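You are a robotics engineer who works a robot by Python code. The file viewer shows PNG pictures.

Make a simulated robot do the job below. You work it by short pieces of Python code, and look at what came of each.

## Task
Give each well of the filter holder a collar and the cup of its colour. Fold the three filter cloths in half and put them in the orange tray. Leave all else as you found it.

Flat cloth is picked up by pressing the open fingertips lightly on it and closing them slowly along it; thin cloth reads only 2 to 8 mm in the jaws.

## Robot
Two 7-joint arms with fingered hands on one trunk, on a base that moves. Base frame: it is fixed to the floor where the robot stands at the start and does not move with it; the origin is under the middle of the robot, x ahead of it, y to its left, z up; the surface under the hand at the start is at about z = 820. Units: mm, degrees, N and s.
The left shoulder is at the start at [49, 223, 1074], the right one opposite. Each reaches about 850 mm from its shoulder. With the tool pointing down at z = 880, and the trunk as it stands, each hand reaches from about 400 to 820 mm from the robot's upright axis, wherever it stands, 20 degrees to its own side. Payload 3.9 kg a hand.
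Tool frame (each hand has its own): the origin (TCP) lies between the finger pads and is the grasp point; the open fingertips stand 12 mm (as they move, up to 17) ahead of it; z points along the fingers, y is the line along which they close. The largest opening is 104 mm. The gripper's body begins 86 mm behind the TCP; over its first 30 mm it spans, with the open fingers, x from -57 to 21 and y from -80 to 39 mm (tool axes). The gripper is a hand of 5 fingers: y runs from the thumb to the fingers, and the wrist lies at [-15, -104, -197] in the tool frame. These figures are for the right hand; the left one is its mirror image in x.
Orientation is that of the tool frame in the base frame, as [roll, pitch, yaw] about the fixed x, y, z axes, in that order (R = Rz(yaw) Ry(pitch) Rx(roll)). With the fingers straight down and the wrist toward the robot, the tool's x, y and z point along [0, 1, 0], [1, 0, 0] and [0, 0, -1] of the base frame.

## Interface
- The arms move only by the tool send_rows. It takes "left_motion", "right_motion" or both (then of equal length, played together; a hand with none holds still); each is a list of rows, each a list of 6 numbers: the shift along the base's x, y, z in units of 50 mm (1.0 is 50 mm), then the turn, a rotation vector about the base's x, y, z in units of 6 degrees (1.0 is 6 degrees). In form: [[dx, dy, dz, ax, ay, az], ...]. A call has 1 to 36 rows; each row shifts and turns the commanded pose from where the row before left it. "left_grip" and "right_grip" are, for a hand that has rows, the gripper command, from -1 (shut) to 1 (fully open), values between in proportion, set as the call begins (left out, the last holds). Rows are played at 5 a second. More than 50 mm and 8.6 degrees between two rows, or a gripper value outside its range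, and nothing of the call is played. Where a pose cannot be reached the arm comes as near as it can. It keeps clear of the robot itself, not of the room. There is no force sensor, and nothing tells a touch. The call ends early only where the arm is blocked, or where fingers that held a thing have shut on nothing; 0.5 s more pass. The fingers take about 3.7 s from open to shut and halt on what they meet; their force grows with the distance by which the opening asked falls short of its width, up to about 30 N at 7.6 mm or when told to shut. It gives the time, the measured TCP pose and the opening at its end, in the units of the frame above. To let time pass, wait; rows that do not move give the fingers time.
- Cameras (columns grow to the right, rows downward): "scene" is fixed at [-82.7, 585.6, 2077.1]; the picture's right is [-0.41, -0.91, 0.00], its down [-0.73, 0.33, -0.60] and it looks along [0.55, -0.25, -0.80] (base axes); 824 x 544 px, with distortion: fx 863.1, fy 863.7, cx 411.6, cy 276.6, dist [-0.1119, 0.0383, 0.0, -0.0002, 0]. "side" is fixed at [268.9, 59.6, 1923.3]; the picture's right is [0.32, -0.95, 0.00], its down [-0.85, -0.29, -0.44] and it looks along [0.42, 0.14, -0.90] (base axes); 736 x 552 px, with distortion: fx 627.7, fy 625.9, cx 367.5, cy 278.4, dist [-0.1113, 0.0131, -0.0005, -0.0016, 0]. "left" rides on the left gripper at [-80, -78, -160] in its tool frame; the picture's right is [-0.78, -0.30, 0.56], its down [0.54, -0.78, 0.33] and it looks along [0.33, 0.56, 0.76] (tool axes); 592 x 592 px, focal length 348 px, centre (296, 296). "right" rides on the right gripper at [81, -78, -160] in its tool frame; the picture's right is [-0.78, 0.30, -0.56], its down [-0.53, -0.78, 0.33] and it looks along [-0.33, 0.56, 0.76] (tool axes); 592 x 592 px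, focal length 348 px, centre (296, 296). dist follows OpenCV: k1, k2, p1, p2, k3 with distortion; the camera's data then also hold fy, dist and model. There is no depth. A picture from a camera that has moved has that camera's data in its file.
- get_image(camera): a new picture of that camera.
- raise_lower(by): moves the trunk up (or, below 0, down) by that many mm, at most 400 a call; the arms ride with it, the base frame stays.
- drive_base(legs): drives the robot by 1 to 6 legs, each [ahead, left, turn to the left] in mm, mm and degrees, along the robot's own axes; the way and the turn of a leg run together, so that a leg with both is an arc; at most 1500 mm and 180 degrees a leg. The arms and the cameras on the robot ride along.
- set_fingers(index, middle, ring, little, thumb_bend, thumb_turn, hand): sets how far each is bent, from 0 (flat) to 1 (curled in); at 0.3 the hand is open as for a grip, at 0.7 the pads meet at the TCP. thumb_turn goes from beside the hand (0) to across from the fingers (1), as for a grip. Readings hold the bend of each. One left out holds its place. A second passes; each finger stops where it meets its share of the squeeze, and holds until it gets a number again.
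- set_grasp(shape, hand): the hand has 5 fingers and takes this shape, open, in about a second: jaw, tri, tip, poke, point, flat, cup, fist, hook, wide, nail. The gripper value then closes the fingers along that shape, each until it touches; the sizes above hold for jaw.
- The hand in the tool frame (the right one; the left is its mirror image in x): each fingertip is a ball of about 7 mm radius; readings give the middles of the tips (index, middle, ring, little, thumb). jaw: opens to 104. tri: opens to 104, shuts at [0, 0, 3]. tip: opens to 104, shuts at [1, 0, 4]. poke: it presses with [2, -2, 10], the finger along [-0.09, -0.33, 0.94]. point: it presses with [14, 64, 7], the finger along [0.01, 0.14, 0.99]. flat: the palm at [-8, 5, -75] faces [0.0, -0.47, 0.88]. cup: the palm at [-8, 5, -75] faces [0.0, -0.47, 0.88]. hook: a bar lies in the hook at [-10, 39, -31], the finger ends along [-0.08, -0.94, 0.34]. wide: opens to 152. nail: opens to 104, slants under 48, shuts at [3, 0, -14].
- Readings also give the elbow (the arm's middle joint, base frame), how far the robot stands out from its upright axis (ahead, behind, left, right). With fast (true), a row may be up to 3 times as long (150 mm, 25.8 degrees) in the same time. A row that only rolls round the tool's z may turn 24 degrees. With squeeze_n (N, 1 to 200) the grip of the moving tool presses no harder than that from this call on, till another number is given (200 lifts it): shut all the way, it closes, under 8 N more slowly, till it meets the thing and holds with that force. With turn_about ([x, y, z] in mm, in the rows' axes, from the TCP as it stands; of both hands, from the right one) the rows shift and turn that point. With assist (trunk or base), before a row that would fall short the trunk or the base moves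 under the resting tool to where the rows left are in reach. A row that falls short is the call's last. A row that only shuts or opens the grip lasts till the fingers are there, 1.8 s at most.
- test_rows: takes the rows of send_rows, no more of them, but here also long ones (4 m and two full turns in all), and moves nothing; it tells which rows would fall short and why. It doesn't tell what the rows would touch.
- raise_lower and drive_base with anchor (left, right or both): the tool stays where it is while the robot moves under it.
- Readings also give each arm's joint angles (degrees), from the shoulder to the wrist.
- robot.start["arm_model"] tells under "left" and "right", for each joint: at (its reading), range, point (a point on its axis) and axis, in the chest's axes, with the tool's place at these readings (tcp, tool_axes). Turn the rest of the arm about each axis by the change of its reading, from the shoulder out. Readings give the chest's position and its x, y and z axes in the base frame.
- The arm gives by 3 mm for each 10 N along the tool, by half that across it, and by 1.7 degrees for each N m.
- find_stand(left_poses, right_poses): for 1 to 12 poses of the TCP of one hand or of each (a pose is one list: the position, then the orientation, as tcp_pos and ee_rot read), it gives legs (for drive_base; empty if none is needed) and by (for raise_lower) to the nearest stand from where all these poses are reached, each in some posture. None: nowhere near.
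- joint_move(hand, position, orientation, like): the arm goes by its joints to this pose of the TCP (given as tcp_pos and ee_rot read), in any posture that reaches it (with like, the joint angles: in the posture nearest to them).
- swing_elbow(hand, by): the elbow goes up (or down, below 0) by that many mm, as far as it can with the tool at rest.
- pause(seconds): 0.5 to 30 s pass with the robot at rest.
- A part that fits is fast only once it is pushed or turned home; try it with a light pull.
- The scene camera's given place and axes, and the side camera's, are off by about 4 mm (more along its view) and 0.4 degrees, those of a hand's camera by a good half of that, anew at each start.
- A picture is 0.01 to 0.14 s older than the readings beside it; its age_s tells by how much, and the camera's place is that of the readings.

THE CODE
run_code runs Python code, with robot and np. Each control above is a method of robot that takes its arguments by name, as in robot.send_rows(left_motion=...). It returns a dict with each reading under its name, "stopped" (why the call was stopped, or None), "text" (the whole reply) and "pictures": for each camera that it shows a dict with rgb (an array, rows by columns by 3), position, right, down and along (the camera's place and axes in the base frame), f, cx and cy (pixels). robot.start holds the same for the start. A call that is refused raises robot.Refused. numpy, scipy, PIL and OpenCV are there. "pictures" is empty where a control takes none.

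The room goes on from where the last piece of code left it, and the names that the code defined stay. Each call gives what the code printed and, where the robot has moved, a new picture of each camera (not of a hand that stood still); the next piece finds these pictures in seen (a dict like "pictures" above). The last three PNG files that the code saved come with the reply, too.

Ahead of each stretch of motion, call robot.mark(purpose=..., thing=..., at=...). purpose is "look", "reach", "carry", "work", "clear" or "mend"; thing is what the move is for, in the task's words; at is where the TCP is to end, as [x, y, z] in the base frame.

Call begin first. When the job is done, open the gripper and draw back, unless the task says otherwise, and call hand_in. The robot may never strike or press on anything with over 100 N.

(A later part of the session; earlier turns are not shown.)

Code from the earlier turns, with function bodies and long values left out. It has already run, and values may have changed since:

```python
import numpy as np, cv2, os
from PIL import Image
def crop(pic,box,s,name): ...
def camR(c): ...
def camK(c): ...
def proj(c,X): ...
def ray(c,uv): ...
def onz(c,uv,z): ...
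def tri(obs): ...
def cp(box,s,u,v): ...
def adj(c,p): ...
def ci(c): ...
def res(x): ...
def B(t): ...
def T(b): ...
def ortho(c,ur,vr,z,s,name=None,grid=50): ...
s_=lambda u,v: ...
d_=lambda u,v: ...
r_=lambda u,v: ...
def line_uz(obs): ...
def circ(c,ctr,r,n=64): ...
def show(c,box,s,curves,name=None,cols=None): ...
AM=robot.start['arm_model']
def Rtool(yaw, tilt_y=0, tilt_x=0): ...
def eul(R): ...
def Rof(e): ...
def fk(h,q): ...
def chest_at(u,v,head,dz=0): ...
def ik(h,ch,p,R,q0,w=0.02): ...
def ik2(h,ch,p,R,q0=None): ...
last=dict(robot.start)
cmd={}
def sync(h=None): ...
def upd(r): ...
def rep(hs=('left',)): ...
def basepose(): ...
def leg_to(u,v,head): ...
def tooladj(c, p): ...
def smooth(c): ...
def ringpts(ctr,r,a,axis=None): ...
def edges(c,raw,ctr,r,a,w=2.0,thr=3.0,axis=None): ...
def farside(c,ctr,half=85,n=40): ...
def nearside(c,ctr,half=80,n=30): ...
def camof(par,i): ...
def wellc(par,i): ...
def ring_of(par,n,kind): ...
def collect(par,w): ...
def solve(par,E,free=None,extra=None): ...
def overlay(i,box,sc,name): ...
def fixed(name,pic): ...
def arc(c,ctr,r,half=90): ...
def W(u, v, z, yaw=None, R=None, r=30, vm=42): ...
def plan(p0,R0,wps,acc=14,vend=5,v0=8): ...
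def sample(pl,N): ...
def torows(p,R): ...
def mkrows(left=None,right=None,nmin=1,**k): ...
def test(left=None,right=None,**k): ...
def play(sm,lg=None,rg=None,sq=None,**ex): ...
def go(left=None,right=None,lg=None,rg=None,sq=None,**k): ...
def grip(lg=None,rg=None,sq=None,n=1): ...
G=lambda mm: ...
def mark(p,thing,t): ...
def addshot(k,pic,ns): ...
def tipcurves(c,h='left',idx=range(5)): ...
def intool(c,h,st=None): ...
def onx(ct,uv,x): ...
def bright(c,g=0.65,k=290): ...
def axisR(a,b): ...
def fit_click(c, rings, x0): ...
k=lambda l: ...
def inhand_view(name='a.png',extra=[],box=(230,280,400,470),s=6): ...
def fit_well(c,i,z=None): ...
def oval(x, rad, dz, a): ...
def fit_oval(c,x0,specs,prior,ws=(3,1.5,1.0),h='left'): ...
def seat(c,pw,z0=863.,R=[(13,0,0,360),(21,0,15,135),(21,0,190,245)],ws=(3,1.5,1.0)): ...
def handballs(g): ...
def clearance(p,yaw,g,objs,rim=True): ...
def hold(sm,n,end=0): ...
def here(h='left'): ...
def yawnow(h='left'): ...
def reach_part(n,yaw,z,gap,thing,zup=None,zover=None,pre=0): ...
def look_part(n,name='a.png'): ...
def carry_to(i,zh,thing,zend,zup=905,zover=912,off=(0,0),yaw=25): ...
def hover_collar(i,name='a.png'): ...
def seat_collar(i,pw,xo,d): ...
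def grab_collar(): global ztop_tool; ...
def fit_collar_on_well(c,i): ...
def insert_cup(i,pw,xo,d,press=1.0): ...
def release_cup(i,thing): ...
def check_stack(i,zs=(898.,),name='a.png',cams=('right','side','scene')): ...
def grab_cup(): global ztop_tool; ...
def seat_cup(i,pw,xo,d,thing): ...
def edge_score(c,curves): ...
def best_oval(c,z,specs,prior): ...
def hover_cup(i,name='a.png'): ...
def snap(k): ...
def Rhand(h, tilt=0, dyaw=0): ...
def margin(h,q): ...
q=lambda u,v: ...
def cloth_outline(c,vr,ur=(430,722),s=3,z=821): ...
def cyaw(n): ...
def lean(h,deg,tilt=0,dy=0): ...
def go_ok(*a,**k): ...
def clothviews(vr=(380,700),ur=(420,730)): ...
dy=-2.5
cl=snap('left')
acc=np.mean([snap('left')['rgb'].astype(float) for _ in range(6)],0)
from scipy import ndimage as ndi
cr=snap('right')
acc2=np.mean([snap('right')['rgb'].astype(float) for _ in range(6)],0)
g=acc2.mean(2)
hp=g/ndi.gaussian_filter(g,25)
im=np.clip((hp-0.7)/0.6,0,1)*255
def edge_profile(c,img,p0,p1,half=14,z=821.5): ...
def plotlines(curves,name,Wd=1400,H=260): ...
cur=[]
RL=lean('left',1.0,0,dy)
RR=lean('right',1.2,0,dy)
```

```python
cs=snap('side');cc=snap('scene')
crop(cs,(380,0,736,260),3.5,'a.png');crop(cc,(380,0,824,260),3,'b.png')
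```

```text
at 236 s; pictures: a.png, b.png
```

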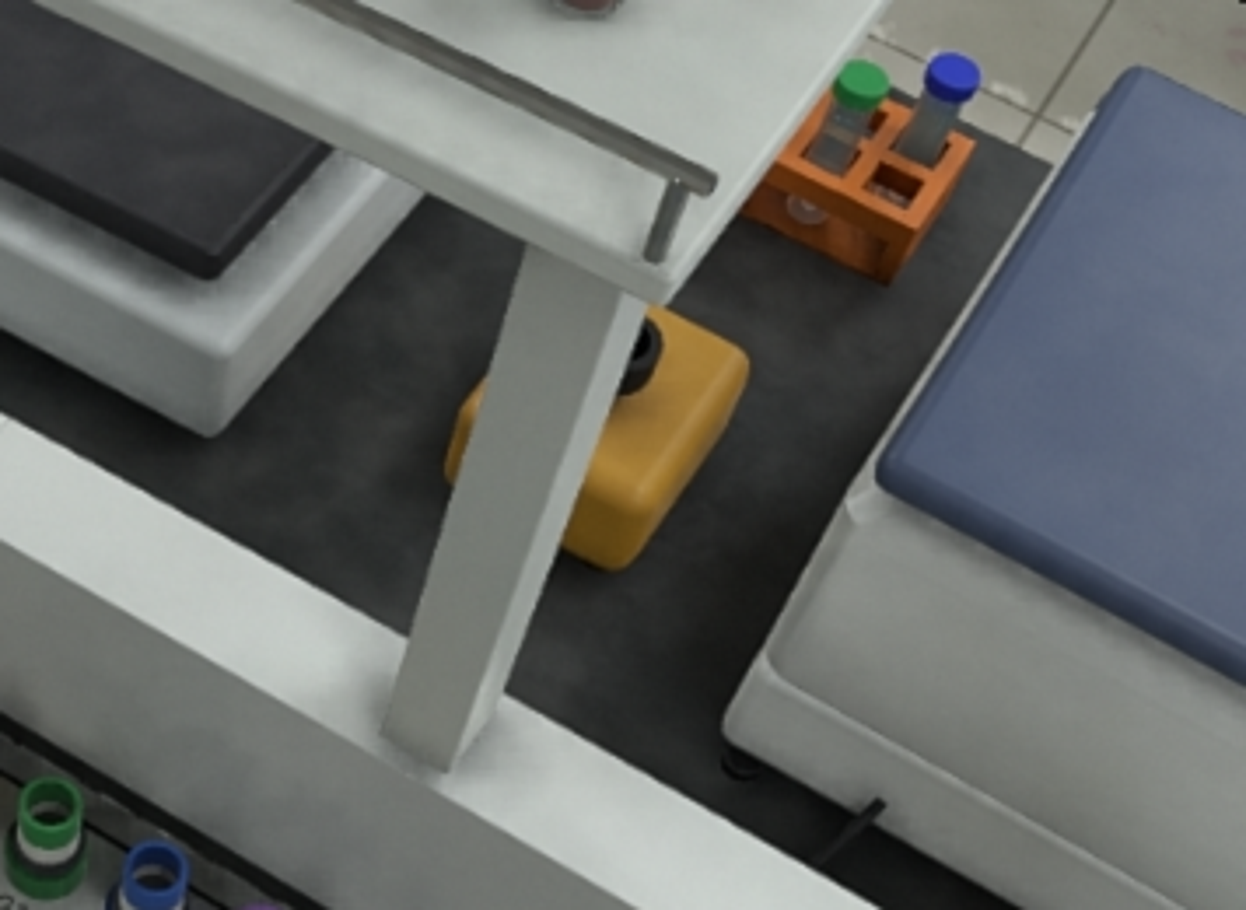

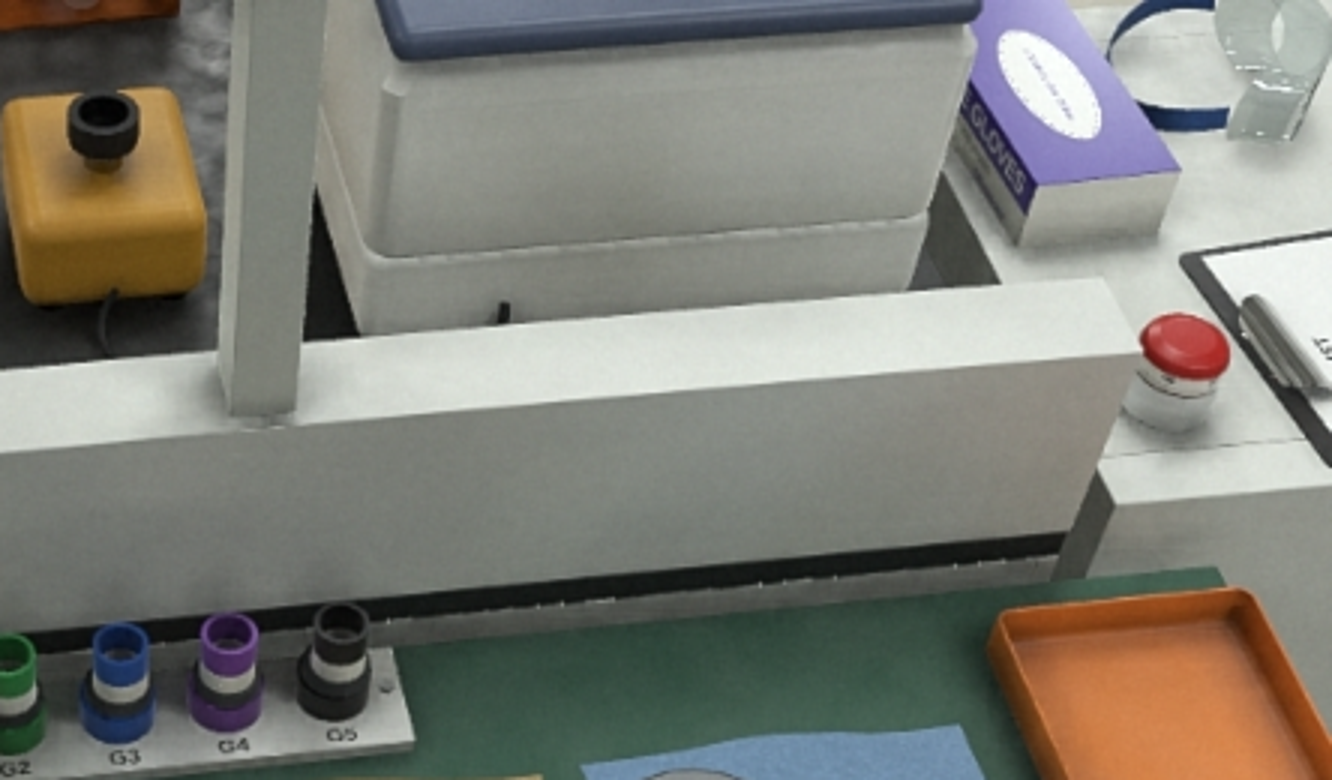

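```python
print(np.array(AM['left']['range']).T, np.array(AM['right']['range']).T)
def chk(base,dz,pts):
    ch=chest_at(*base,dz)
    for h in ('left','right'):
        q=np.array(last[h+'_joint angles'],float)
        for (uL,uR,v,z,tilt) in pts:
            q,e=ik2(h,ch,B([uL if h=='left' else uR,v,z]),Rhand(h,tilt),q)
            lo,hi=np.array(AM[h]['range']).T
            print(h,(v,z,tilt),q.round(0),'err %.1f'%e,'margin %.0f'%np.minimum(q-lo,hi-q).min())
print('pick');chk((118,430,-11.4),0,[(673,486,625,831,0),(673,486,560,950,0),(673,486,500,1090,0),(673,486,500,1090,-20),(673,486,500,1090,20)])
print('tray');chk((118,-170,-11.4),0,[(699,512,-100,1090,0),(699,512,-205,1090,0),(699,512,-325,945,0),(699,512,-220,835,0)])
print('tray up');chk((118,-170,-11.4),100,[(699,512,-100,1090,0),(699,512,-205,1090,0),(699,512,-325,945,0),(699,512,-220,835,0)])
```

```text
[[ -66.  -23. -147.    2. -164. -115. -172.]
 [ 170.  147.  147.  144.  164.  115.  172.]] [[ -66.  -23. -147.    2. -164. -115. -172.]
 [ 170.  147.  147.  144.  164.  115.  172.]]
pick
left (625, 831, 0) [ 87.  63. -83.  87. 118. -67. -63.] err 0.0 margin 46
left (560, 950, 0) [100.  56. -81.  88. 118. -76. -47.] err 0.0 margin 39
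left (500, 1090, 0) [117.  42. -82.  76. 123. -85. -38.] err 0.0 margin 30
left (500, 1090, -20) [108.  52. -75.  81. 134. -73. -45.] err 0.0 margin 30
left (500, 1090, 20) [ 137.   29. -115.   69.  134.  -87.  -43.] err 0.0 margin 28
right (625, 831, 0) [ 89. -11. -90.  84.  86. -54.  -8.] err 0.0 margin 12
right (560, 950, 0) [108.  -0. -87.  94. 105. -55.  -9.] err 0.0 margin 23
right (500, 1090, 0) [118.   7. -74.  90. 119. -71. -13.] err 0.0 margin 30
right (500, 1090, -20) [133.  -4. -88.  77. 130. -81. -18.] err 0.0 margin 19
right (500, 1090, 20) [114.  19. -79. 101. 126. -48. -21.] err 0.0 margin 38
tray
left (-100, 1090, 0) [119.  39. -87.  68. 126. -85. -44.] err 0.0 margin 30
left (-205, 1090, 0) [119.  25. -87.  61. 125. -80. -38.] err 0.0 margin 35
left (-325, 945, 0) [106.  12. -93.  59. 118. -63. -37.] err 0.0 margin 35
left (-220, 835, 0) [ 97.  30. -96.  74. 115. -54. -43.] err 0.0 margin 49
right (-100, 1090, 0) [117.   6. -75.  84. 119. -73. -17.] err 0.0 margin 29
right (-205, 1090, 0) [114.  21. -72.  93. 122. -78. -23.] err 0.0 margin 37
right (-325, 945, 0) [ 98.  43. -77. 106. 116. -72. -39.] err 0.0 margin 38
right (-220, 835, 0) [ 89.  28. -86. 106.  99. -58. -29.] err 0.0 margin 38
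tray up
left (-100, 1090, 0) [105.  44. -82.  78. 118. -77. -44.] err 0.0 margin 38
left (-205, 1090, 0) [106.  30. -83.  72. 115. -72. -37.] err 0.0 margin 43
left (-325, 945, 0) [ 94.  13. -89.  60. 108. -58. -38.] err 0.0 margin 36
left (-220, 835, 0) [ 83.  27. -90.  68. 107. -51. -49.] err 0.0 margin 50
right (-100, 1090, 0) [102.   7. -75.  94. 104. -69. -14.] err 0.0 margin 30
right (-205, 1090, 0) [ 99.  23. -71. 102. 109. -74. -21.] err 0.0 margin 41
right (-325, 945, 0) [ 83.  43. -76. 107. 104. -68. -42.] err 0.0 margin 37
right (-220, 835, 0) [ 73.  27. -85. 101.  88. -56. -35.] err 0.0 margin 43
at 236 s; pictures: none, as the robot has not moved
```

```python
dy=-3.0
RL=lean('left',2.5,0,dy); RR=lean('right',0.6,0,dy)
mark('reach','white filter cloth',[673,617,831])
go_ok(left=[W(668,534,845,R=cmd['left'][1],r=5,vm=10),W(671,526,858,R=RL,vm=10)],right=[W(490,549,845,R=cmd['right'][1],r=5,vm=10),W(487,537,858,R=RR,vm=10)],lg=G(37),rg=G(37),sq=20,v0=10)
b=basepose();print(b)
upd(robot.drive_base(legs=[leg_to(b[0],b[1]+92,b[2])]));sync()
print(basepose(),last['stopped']);rep(['left','right'])
clothviews()
```

```text
STOPPED: stopped in row 4 (left hand): the held thing left the tool; the commanded pose is now the measured one
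time: 237.6
left_tcp_pos: [795.1, 307.5, 858.4]
left_ee_rot: [177.8, 0.1, -20.0]
left_finger_gap: 36.2
left_shape: tri
left_bend: [0.55, 0.56, 0.95, 0.96, 0.56, 1.0]
left_fingertips: [[-9.9, 26.3, 4.6], [9.2, 26.6, 3.7], [25.2, -6.3, -54.3], [36.3, -8.0, -61.4], [-0.3, -24.8, 3.1]]
left_joint angles: [88.5, 63.0, -80.6, 86.1, 120.4, -71.7, -64.5]
left_elbow: [639.0, 629.0, 1051.0]
right_tcp_pos: [623.0, 371.5, 858.4]
right_ee_rot: [179.4, 0.1, 160.0]
right_finger_gap: 42.4
right_shape: tri
right_bend: [0.55, 0.54, 0.95, 0.96, 0.52, 1.0]
right_fingertips: [[8.8, 26.4, 3.7], [-9.2, 27.9, 3.9], [-25.7, -6.8, -54.5], [-35.9, -8.4, -60.7], [0.3, -28.6, 3.3]]
right_joint angles: [93.4, -11.8, -89.1, 85.0, 86.5, -53.7, -2.1]
right_elbow: [467.0, -9.0, 1050.0]
left joints allow a turn about the tool's z of: [120.0, -210.0]
right joints allow a turn about the tool's z of: [70.0, -40.0]
trunk travel left (down, up): [-197.0, 195.0]
robot x, y, heading: [210.5, 286.1, -28.4]
stands out: [570.0, 420.0, 570.0, 280.0]
chest position: [222.3, 281.8, 1079.6]
chest axes: [[0.8715, -0.4706, -0.1378], [0.4748, 0.8801, -0.0026], [0.1225, -0.0631, 0.9905]]
stopped in row 4 (left hand): the held thing left the tool; the commanded pose is now the measured one
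[117.7 335.1 -11.4]
[121.5 428.1 -11.3] None
left t=239.4 tcp [670.4 618.1 858.1] cmd [670.4 618.1 858.1] yaw -93.0 rot err [0. 0. 0.] gap 36.9 q [ 88.  63. -81.  86. 120. -72. -64.] elbow [ 427.  880. 1051.]
right t=239.4 tcp [486.8 629.1 858.5] cmd [486.8 629.1 858.5] yaw 87.0 rot err [0. 0. 0.] gap 36.6 q [ 93. -12. -89.  85.  87. -54.  -2.] elbow [ 449.  220. 1051.]
at 239 s; pictures: scene, right, left, side, c.png, a.png, b.png
```

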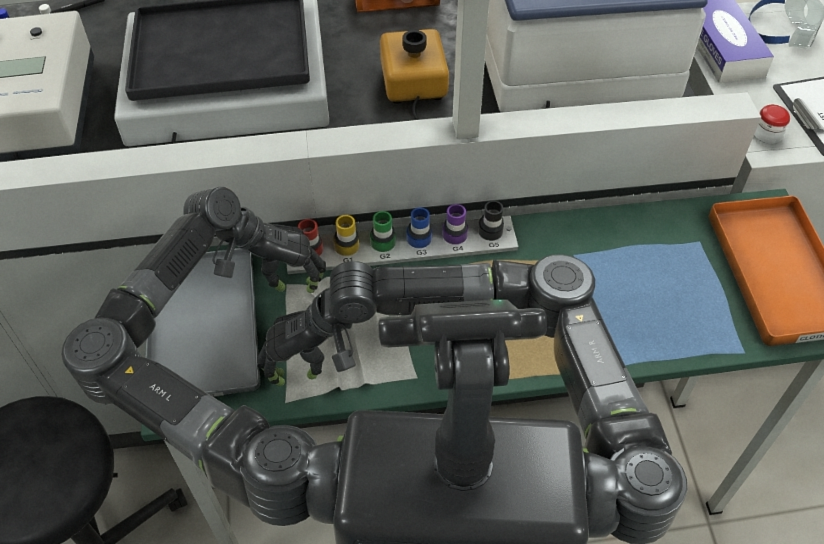

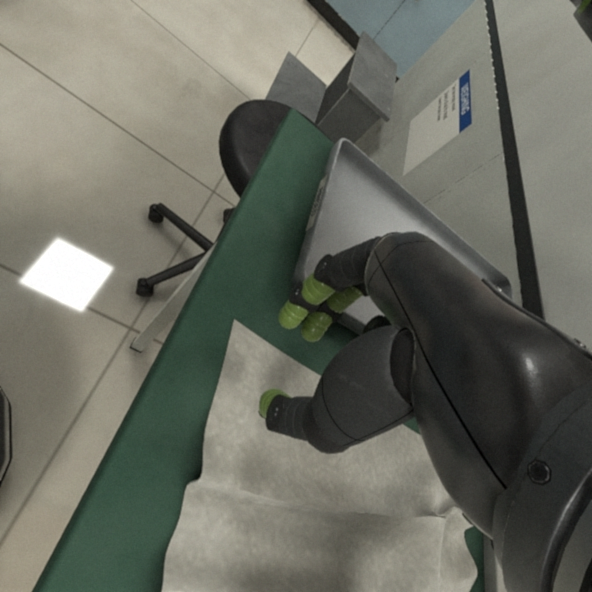

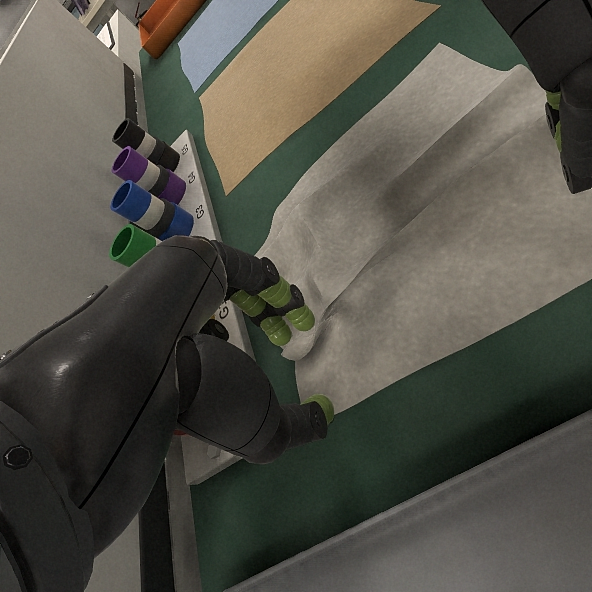

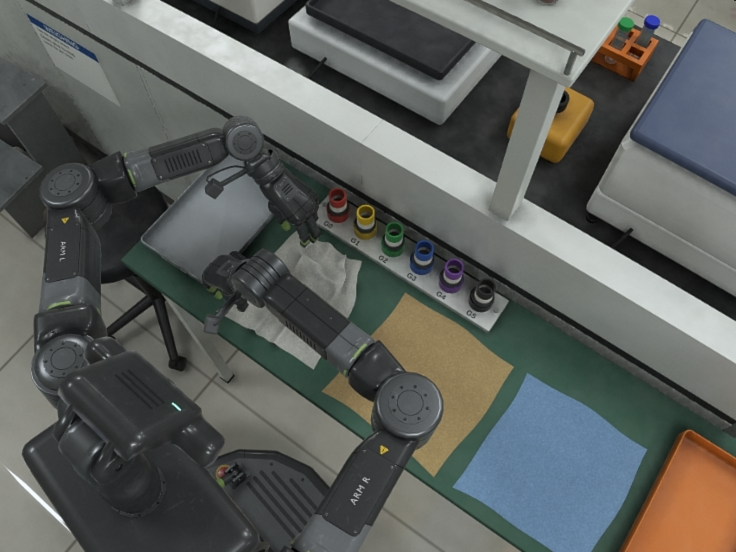

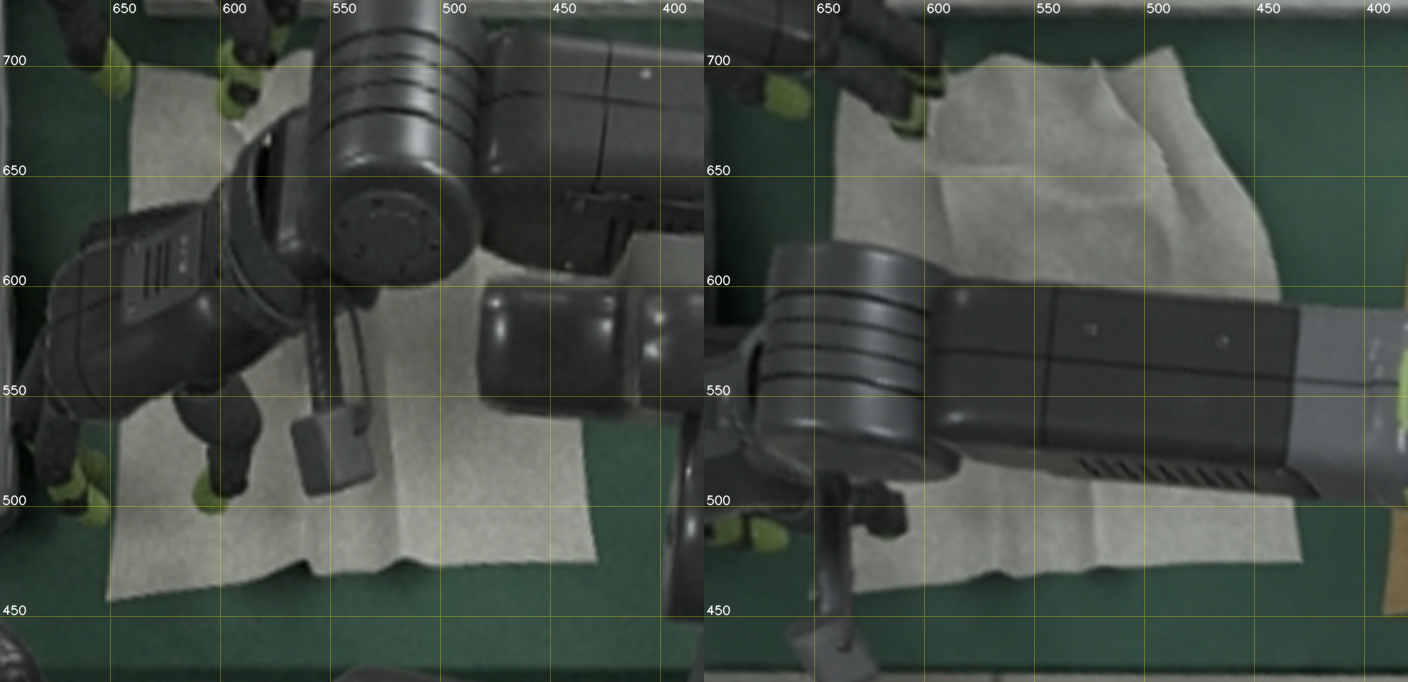

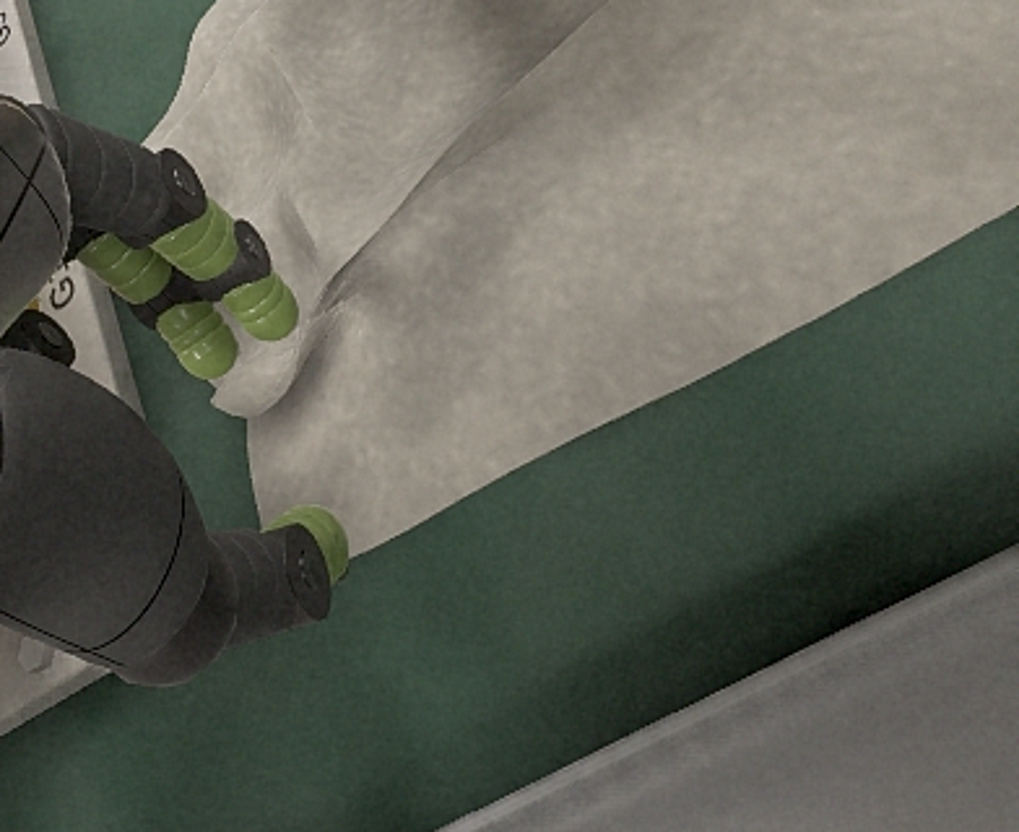

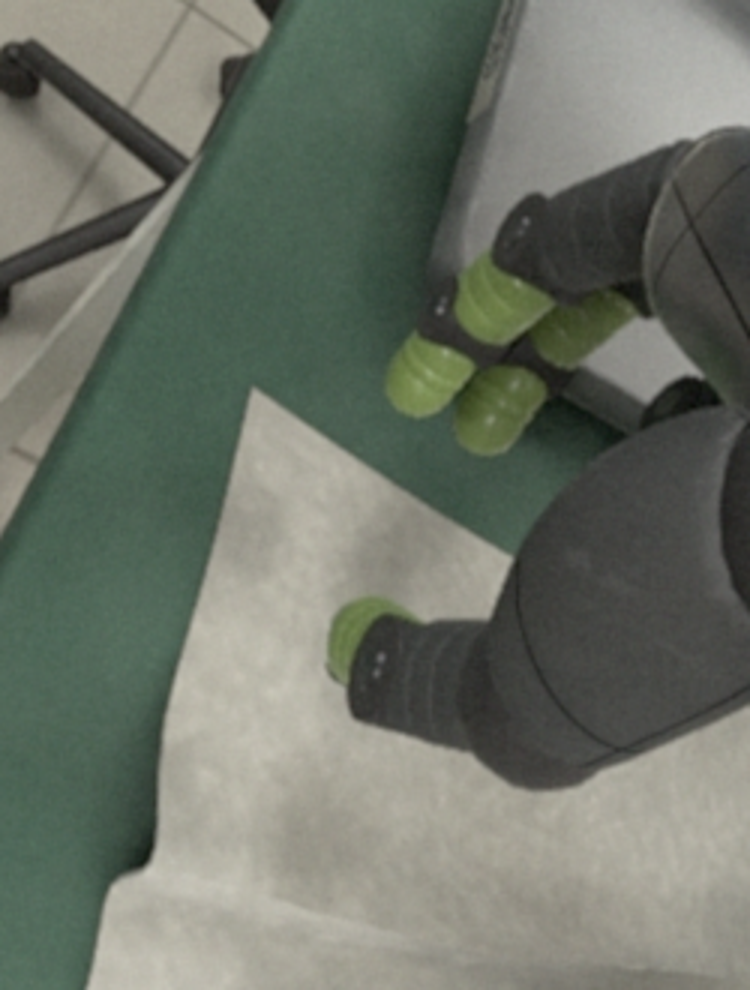

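```python
def tips(h):
    R=Rof(last[h+'_ee_rot']);return T(np.array(last[h+'_tcp_pos'])+np.array(last[h+'_fingertips'])[[0,1,4]]@R.T)
def handortho(vc,w=70,z=821.5,uL=(620,730),uR=(430,540),s=5):
    ims=[]
    for h,ur in (('left',uL),('right',uR)):
        c=snap(h);vr=(vc-w,vc+w)
        im=ortho(dict(c,rgb=bright(c,0.8,270)) if not isinstance(bright(c,0.8,270),dict) else bright(c,0.8,270),ur,vr,z,s,grid=10)
        for t in tips(h): cv2.circle(im,(int((vr[1]-t[1])*s),int((ur[1]-t[0])*s)),int(7*s),(255,0,0),1,cv2.LINE_AA)
        ims.append(im)
    Image.fromarray(np.hstack(ims)).save('c.png')
handortho(615);print(tips('left'),tips('right'))
```

```text
[[659.1 592.2 854.5]
 [678.2 590.9 855.4]
 [671.4 642.8 854.1]] [[479.9 654.3 854.9]
 [498.1 654.5 855. ]
 [484.7 603.  855.1]]
at 239 s; pictures: c.png
```

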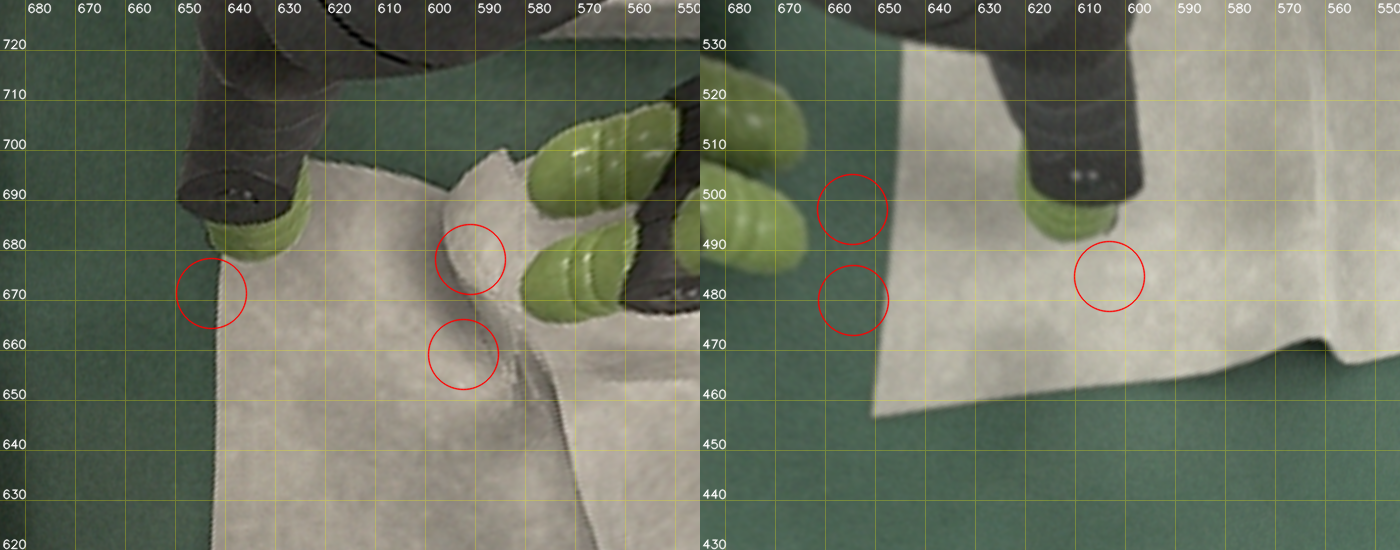

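```python
RL=lean('left',2.6,0,-1); RR=lean('right',0.5,0,-4)
go_ok(left=[W(669,627,842,R=RL,r=5,vm=8),W(669,627,834,R=RL,r=2,vm=5),W(669,622.5,832.5,R=RL,r=1,vm=3),W(669,622.5,830.3,R=RL,vm=3)],
      right=[W(486,626,842,R=RR,r=5,vm=8),W(486,626,830.3,R=RR,vm=4)],lg=G(31),sq=7)
rep(['left','right']);print(tips('left'),tips('right'))
grip(lg=G(13),rg=G(14),sq=7,n=2)
rep(['left','right']);print(tips('left'),tips('right'))
def handviews():
    crop(bright(snap('left'),0.8,270),(220,260,480,520),4,'a.png');crop(bright(snap('right'),0.8,270),(180,250,400,470),4.5,'b.png')
handviews();handortho(615)
```

```text
left t=241.0 tcp [669.3 622.8 833.1] cmd [669.  622.5 830.3] yaw -90.9 rot err [ 0.2 -0.3  0.1] gap 30.6 q [ 85.  64. -81.  87. 120. -68. -65.] elbow [ 422.  884. 1043.]
right t=241.0 tcp [485.5 625.9 832.6] cmd [486.  626.  830.3] yaw 86.0 rot err [ 0.   0.1 -0. ] gap 36.7 q [ 91. -11. -92.  85.  84. -52.  -1.] elbow [ 448.  217. 1036.]
[[659.8 600.7 830.1]
 [677.4 600.7 830.6]
 [669.2 646.4 829.3]] [[479.1 651.1 829. ]
 [497.2 651.1 829. ]
 [482.9 599.8 829.3]]
left t=242.6 tcp [669.4 622.7 830.4] cmd [669.  622.5 830.3] yaw -90.9 rot err [ 0.2 -0.2  0.1] gap 13.5 q [ 85.  64. -81.  87. 120. -68. -65.] elbow [ 422.  884. 1042.]
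right t=242.6 tcp [486.2 626.8 831.4] cmd [486.  626.  830.3] yaw 86.0 rot err [ 0.1  0.1 -0. ] gap 15.9 q [ 91. -11. -92.  85.  84. -52.  -1.] elbow [ 448.  217. 1035.]
[[661.2 613.4 828.9]
 [678.7 611.6 828.1]
 [667.8 630.4 830.4]] [[478.7 639.3 827.7]
 [496.4 638.9 829.2]
 [484.5 619.1 830. ]]
at 243 s; pictures: scene, right, left, side, a.png, b.png, c.png
```

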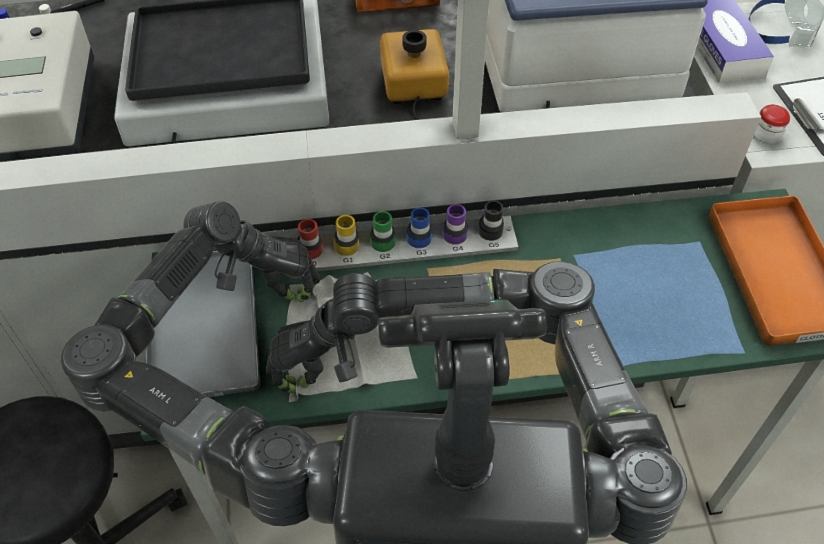

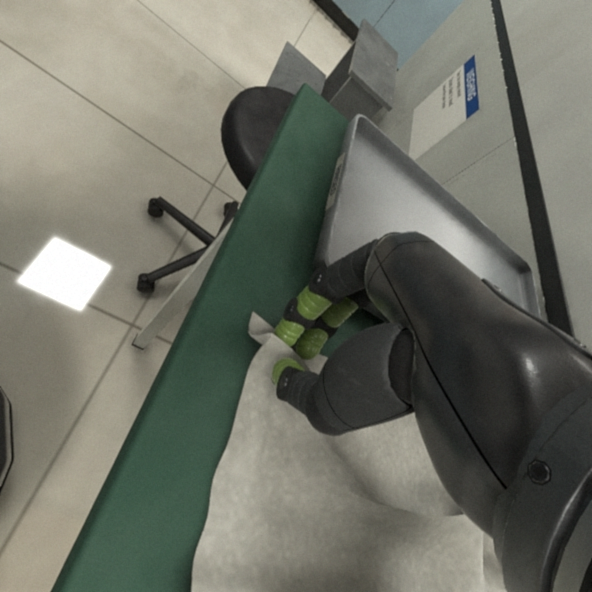

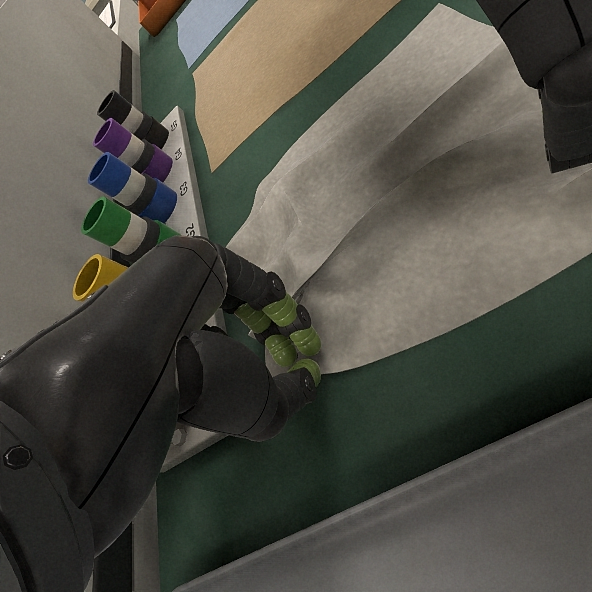

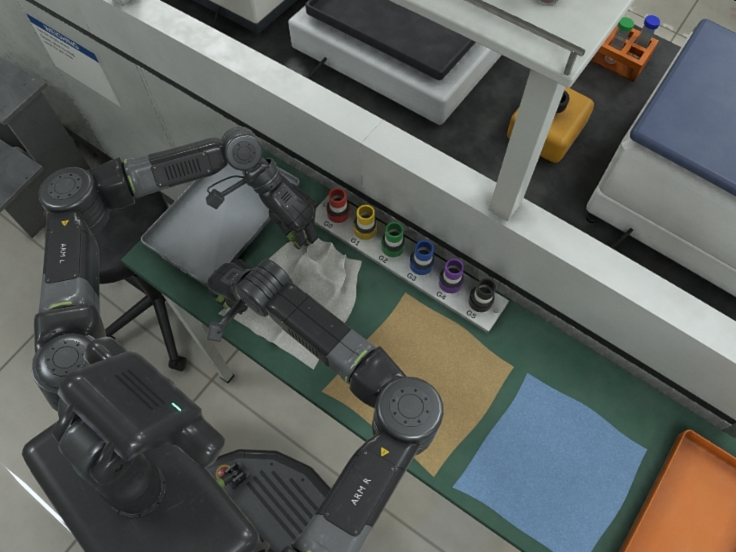

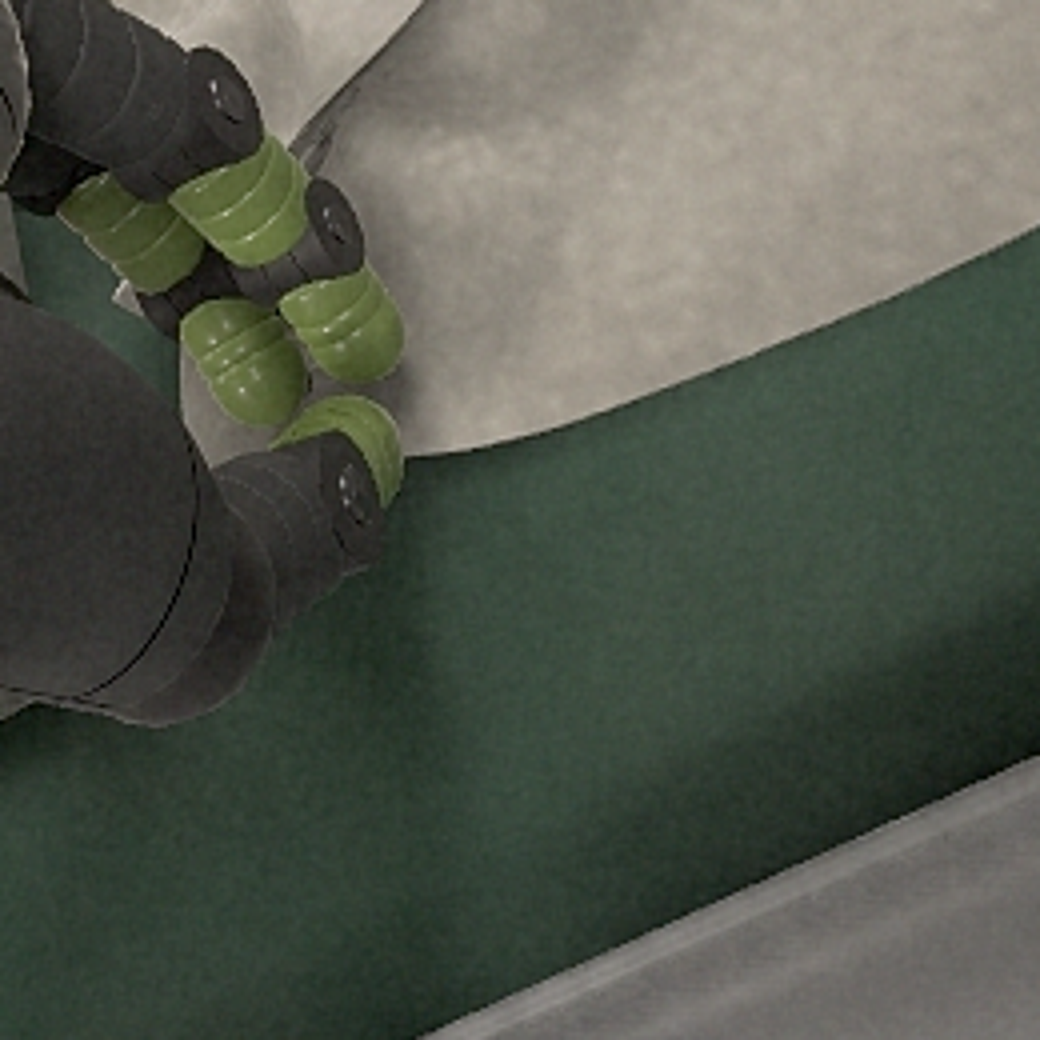

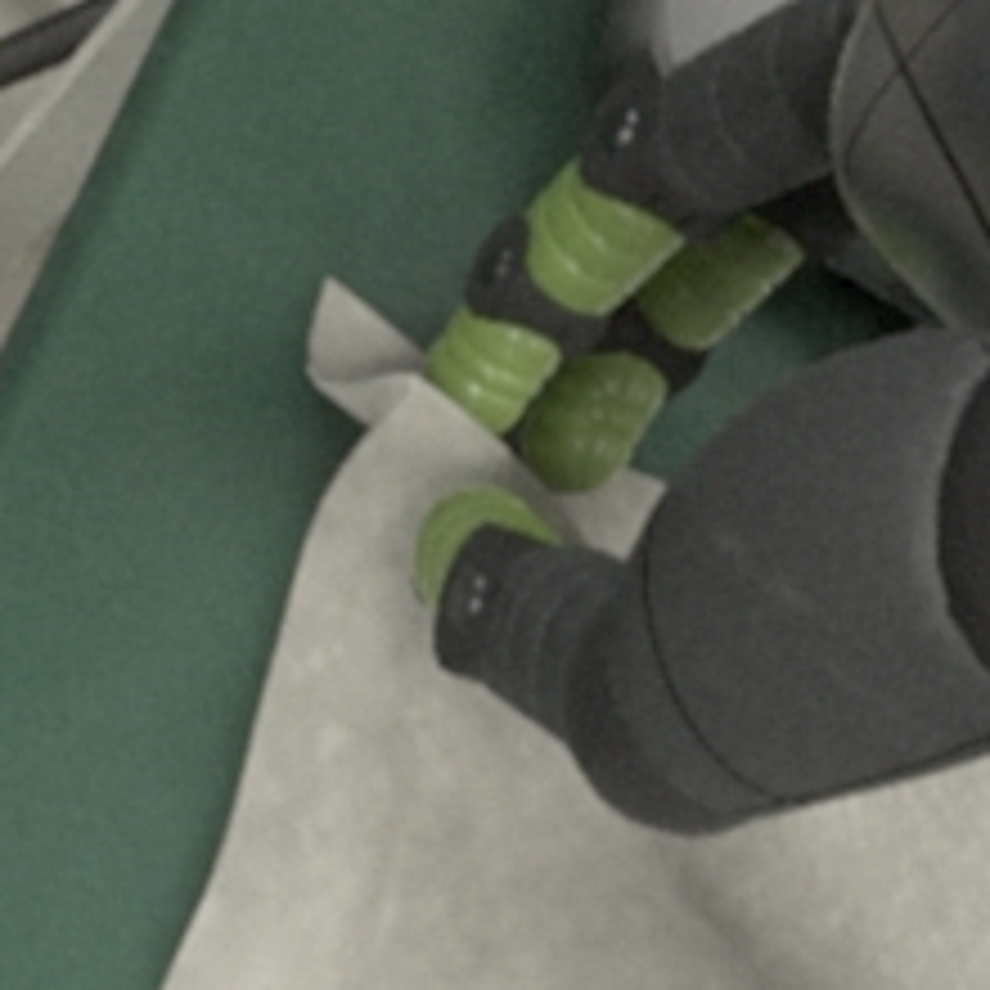

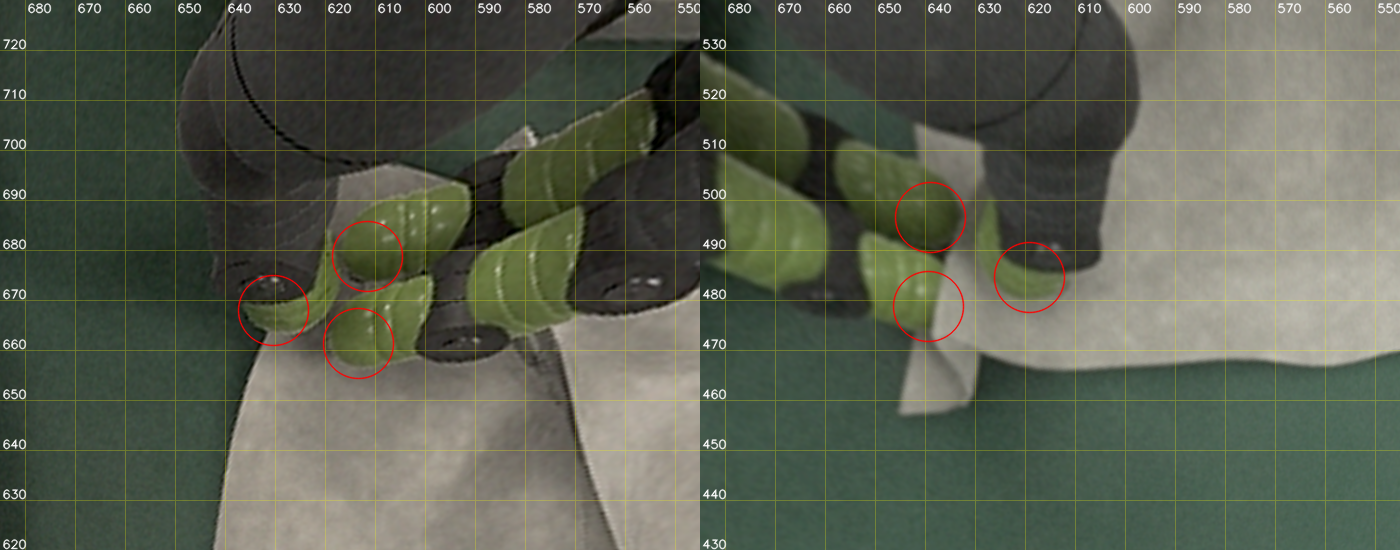

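```python
RL=lean('left',4.0,0,-1)
go_ok(left=[W(669,622,835,R=RL,r=2,vm=4),W(668,612.5,835,R=RL,r=2,vm=4),W(668,612.5,829.0,R=RL,vm=3)],
      right=[W(486,628,831.3,R=RR,vm=4)],lg=G(25),rg=-1,sq=12,nmin=7)
rep(['left','right']);print(tips('left'),tips('right'))
handviews();handortho(615)
```

```text
left t=244.2 tcp [667.9 613.  833.5] cmd [668.  612.5 829. ] yaw -90.8 rot err [ 0.1 -0.1  0.2] gap 24.6 q [ 84.  64. -80.  87. 120. -67. -65.] elbow [ 422.  883. 1040.]
right t=244.2 tcp [485.6 628.  831.5] cmd [486.  628.  831.3] yaw 86.0 rot err [ 0.   0.1 -0. ] gap 11.1 q [ 91. -12. -92.  85.  84. -52.  -1.] elbow [ 447.  219. 1035.]
[[658.5 593.2 830.8]
 [676.  593.6 831.3]
 [667.9 632.1 828.9]] [[478.3 637.7 828.6]
 [494.7 636.3 828.9]
 [485.1 622.5 831.8]]
at 244 s; pictures: scene, right, left, side, a.png, b.png, c.png
```

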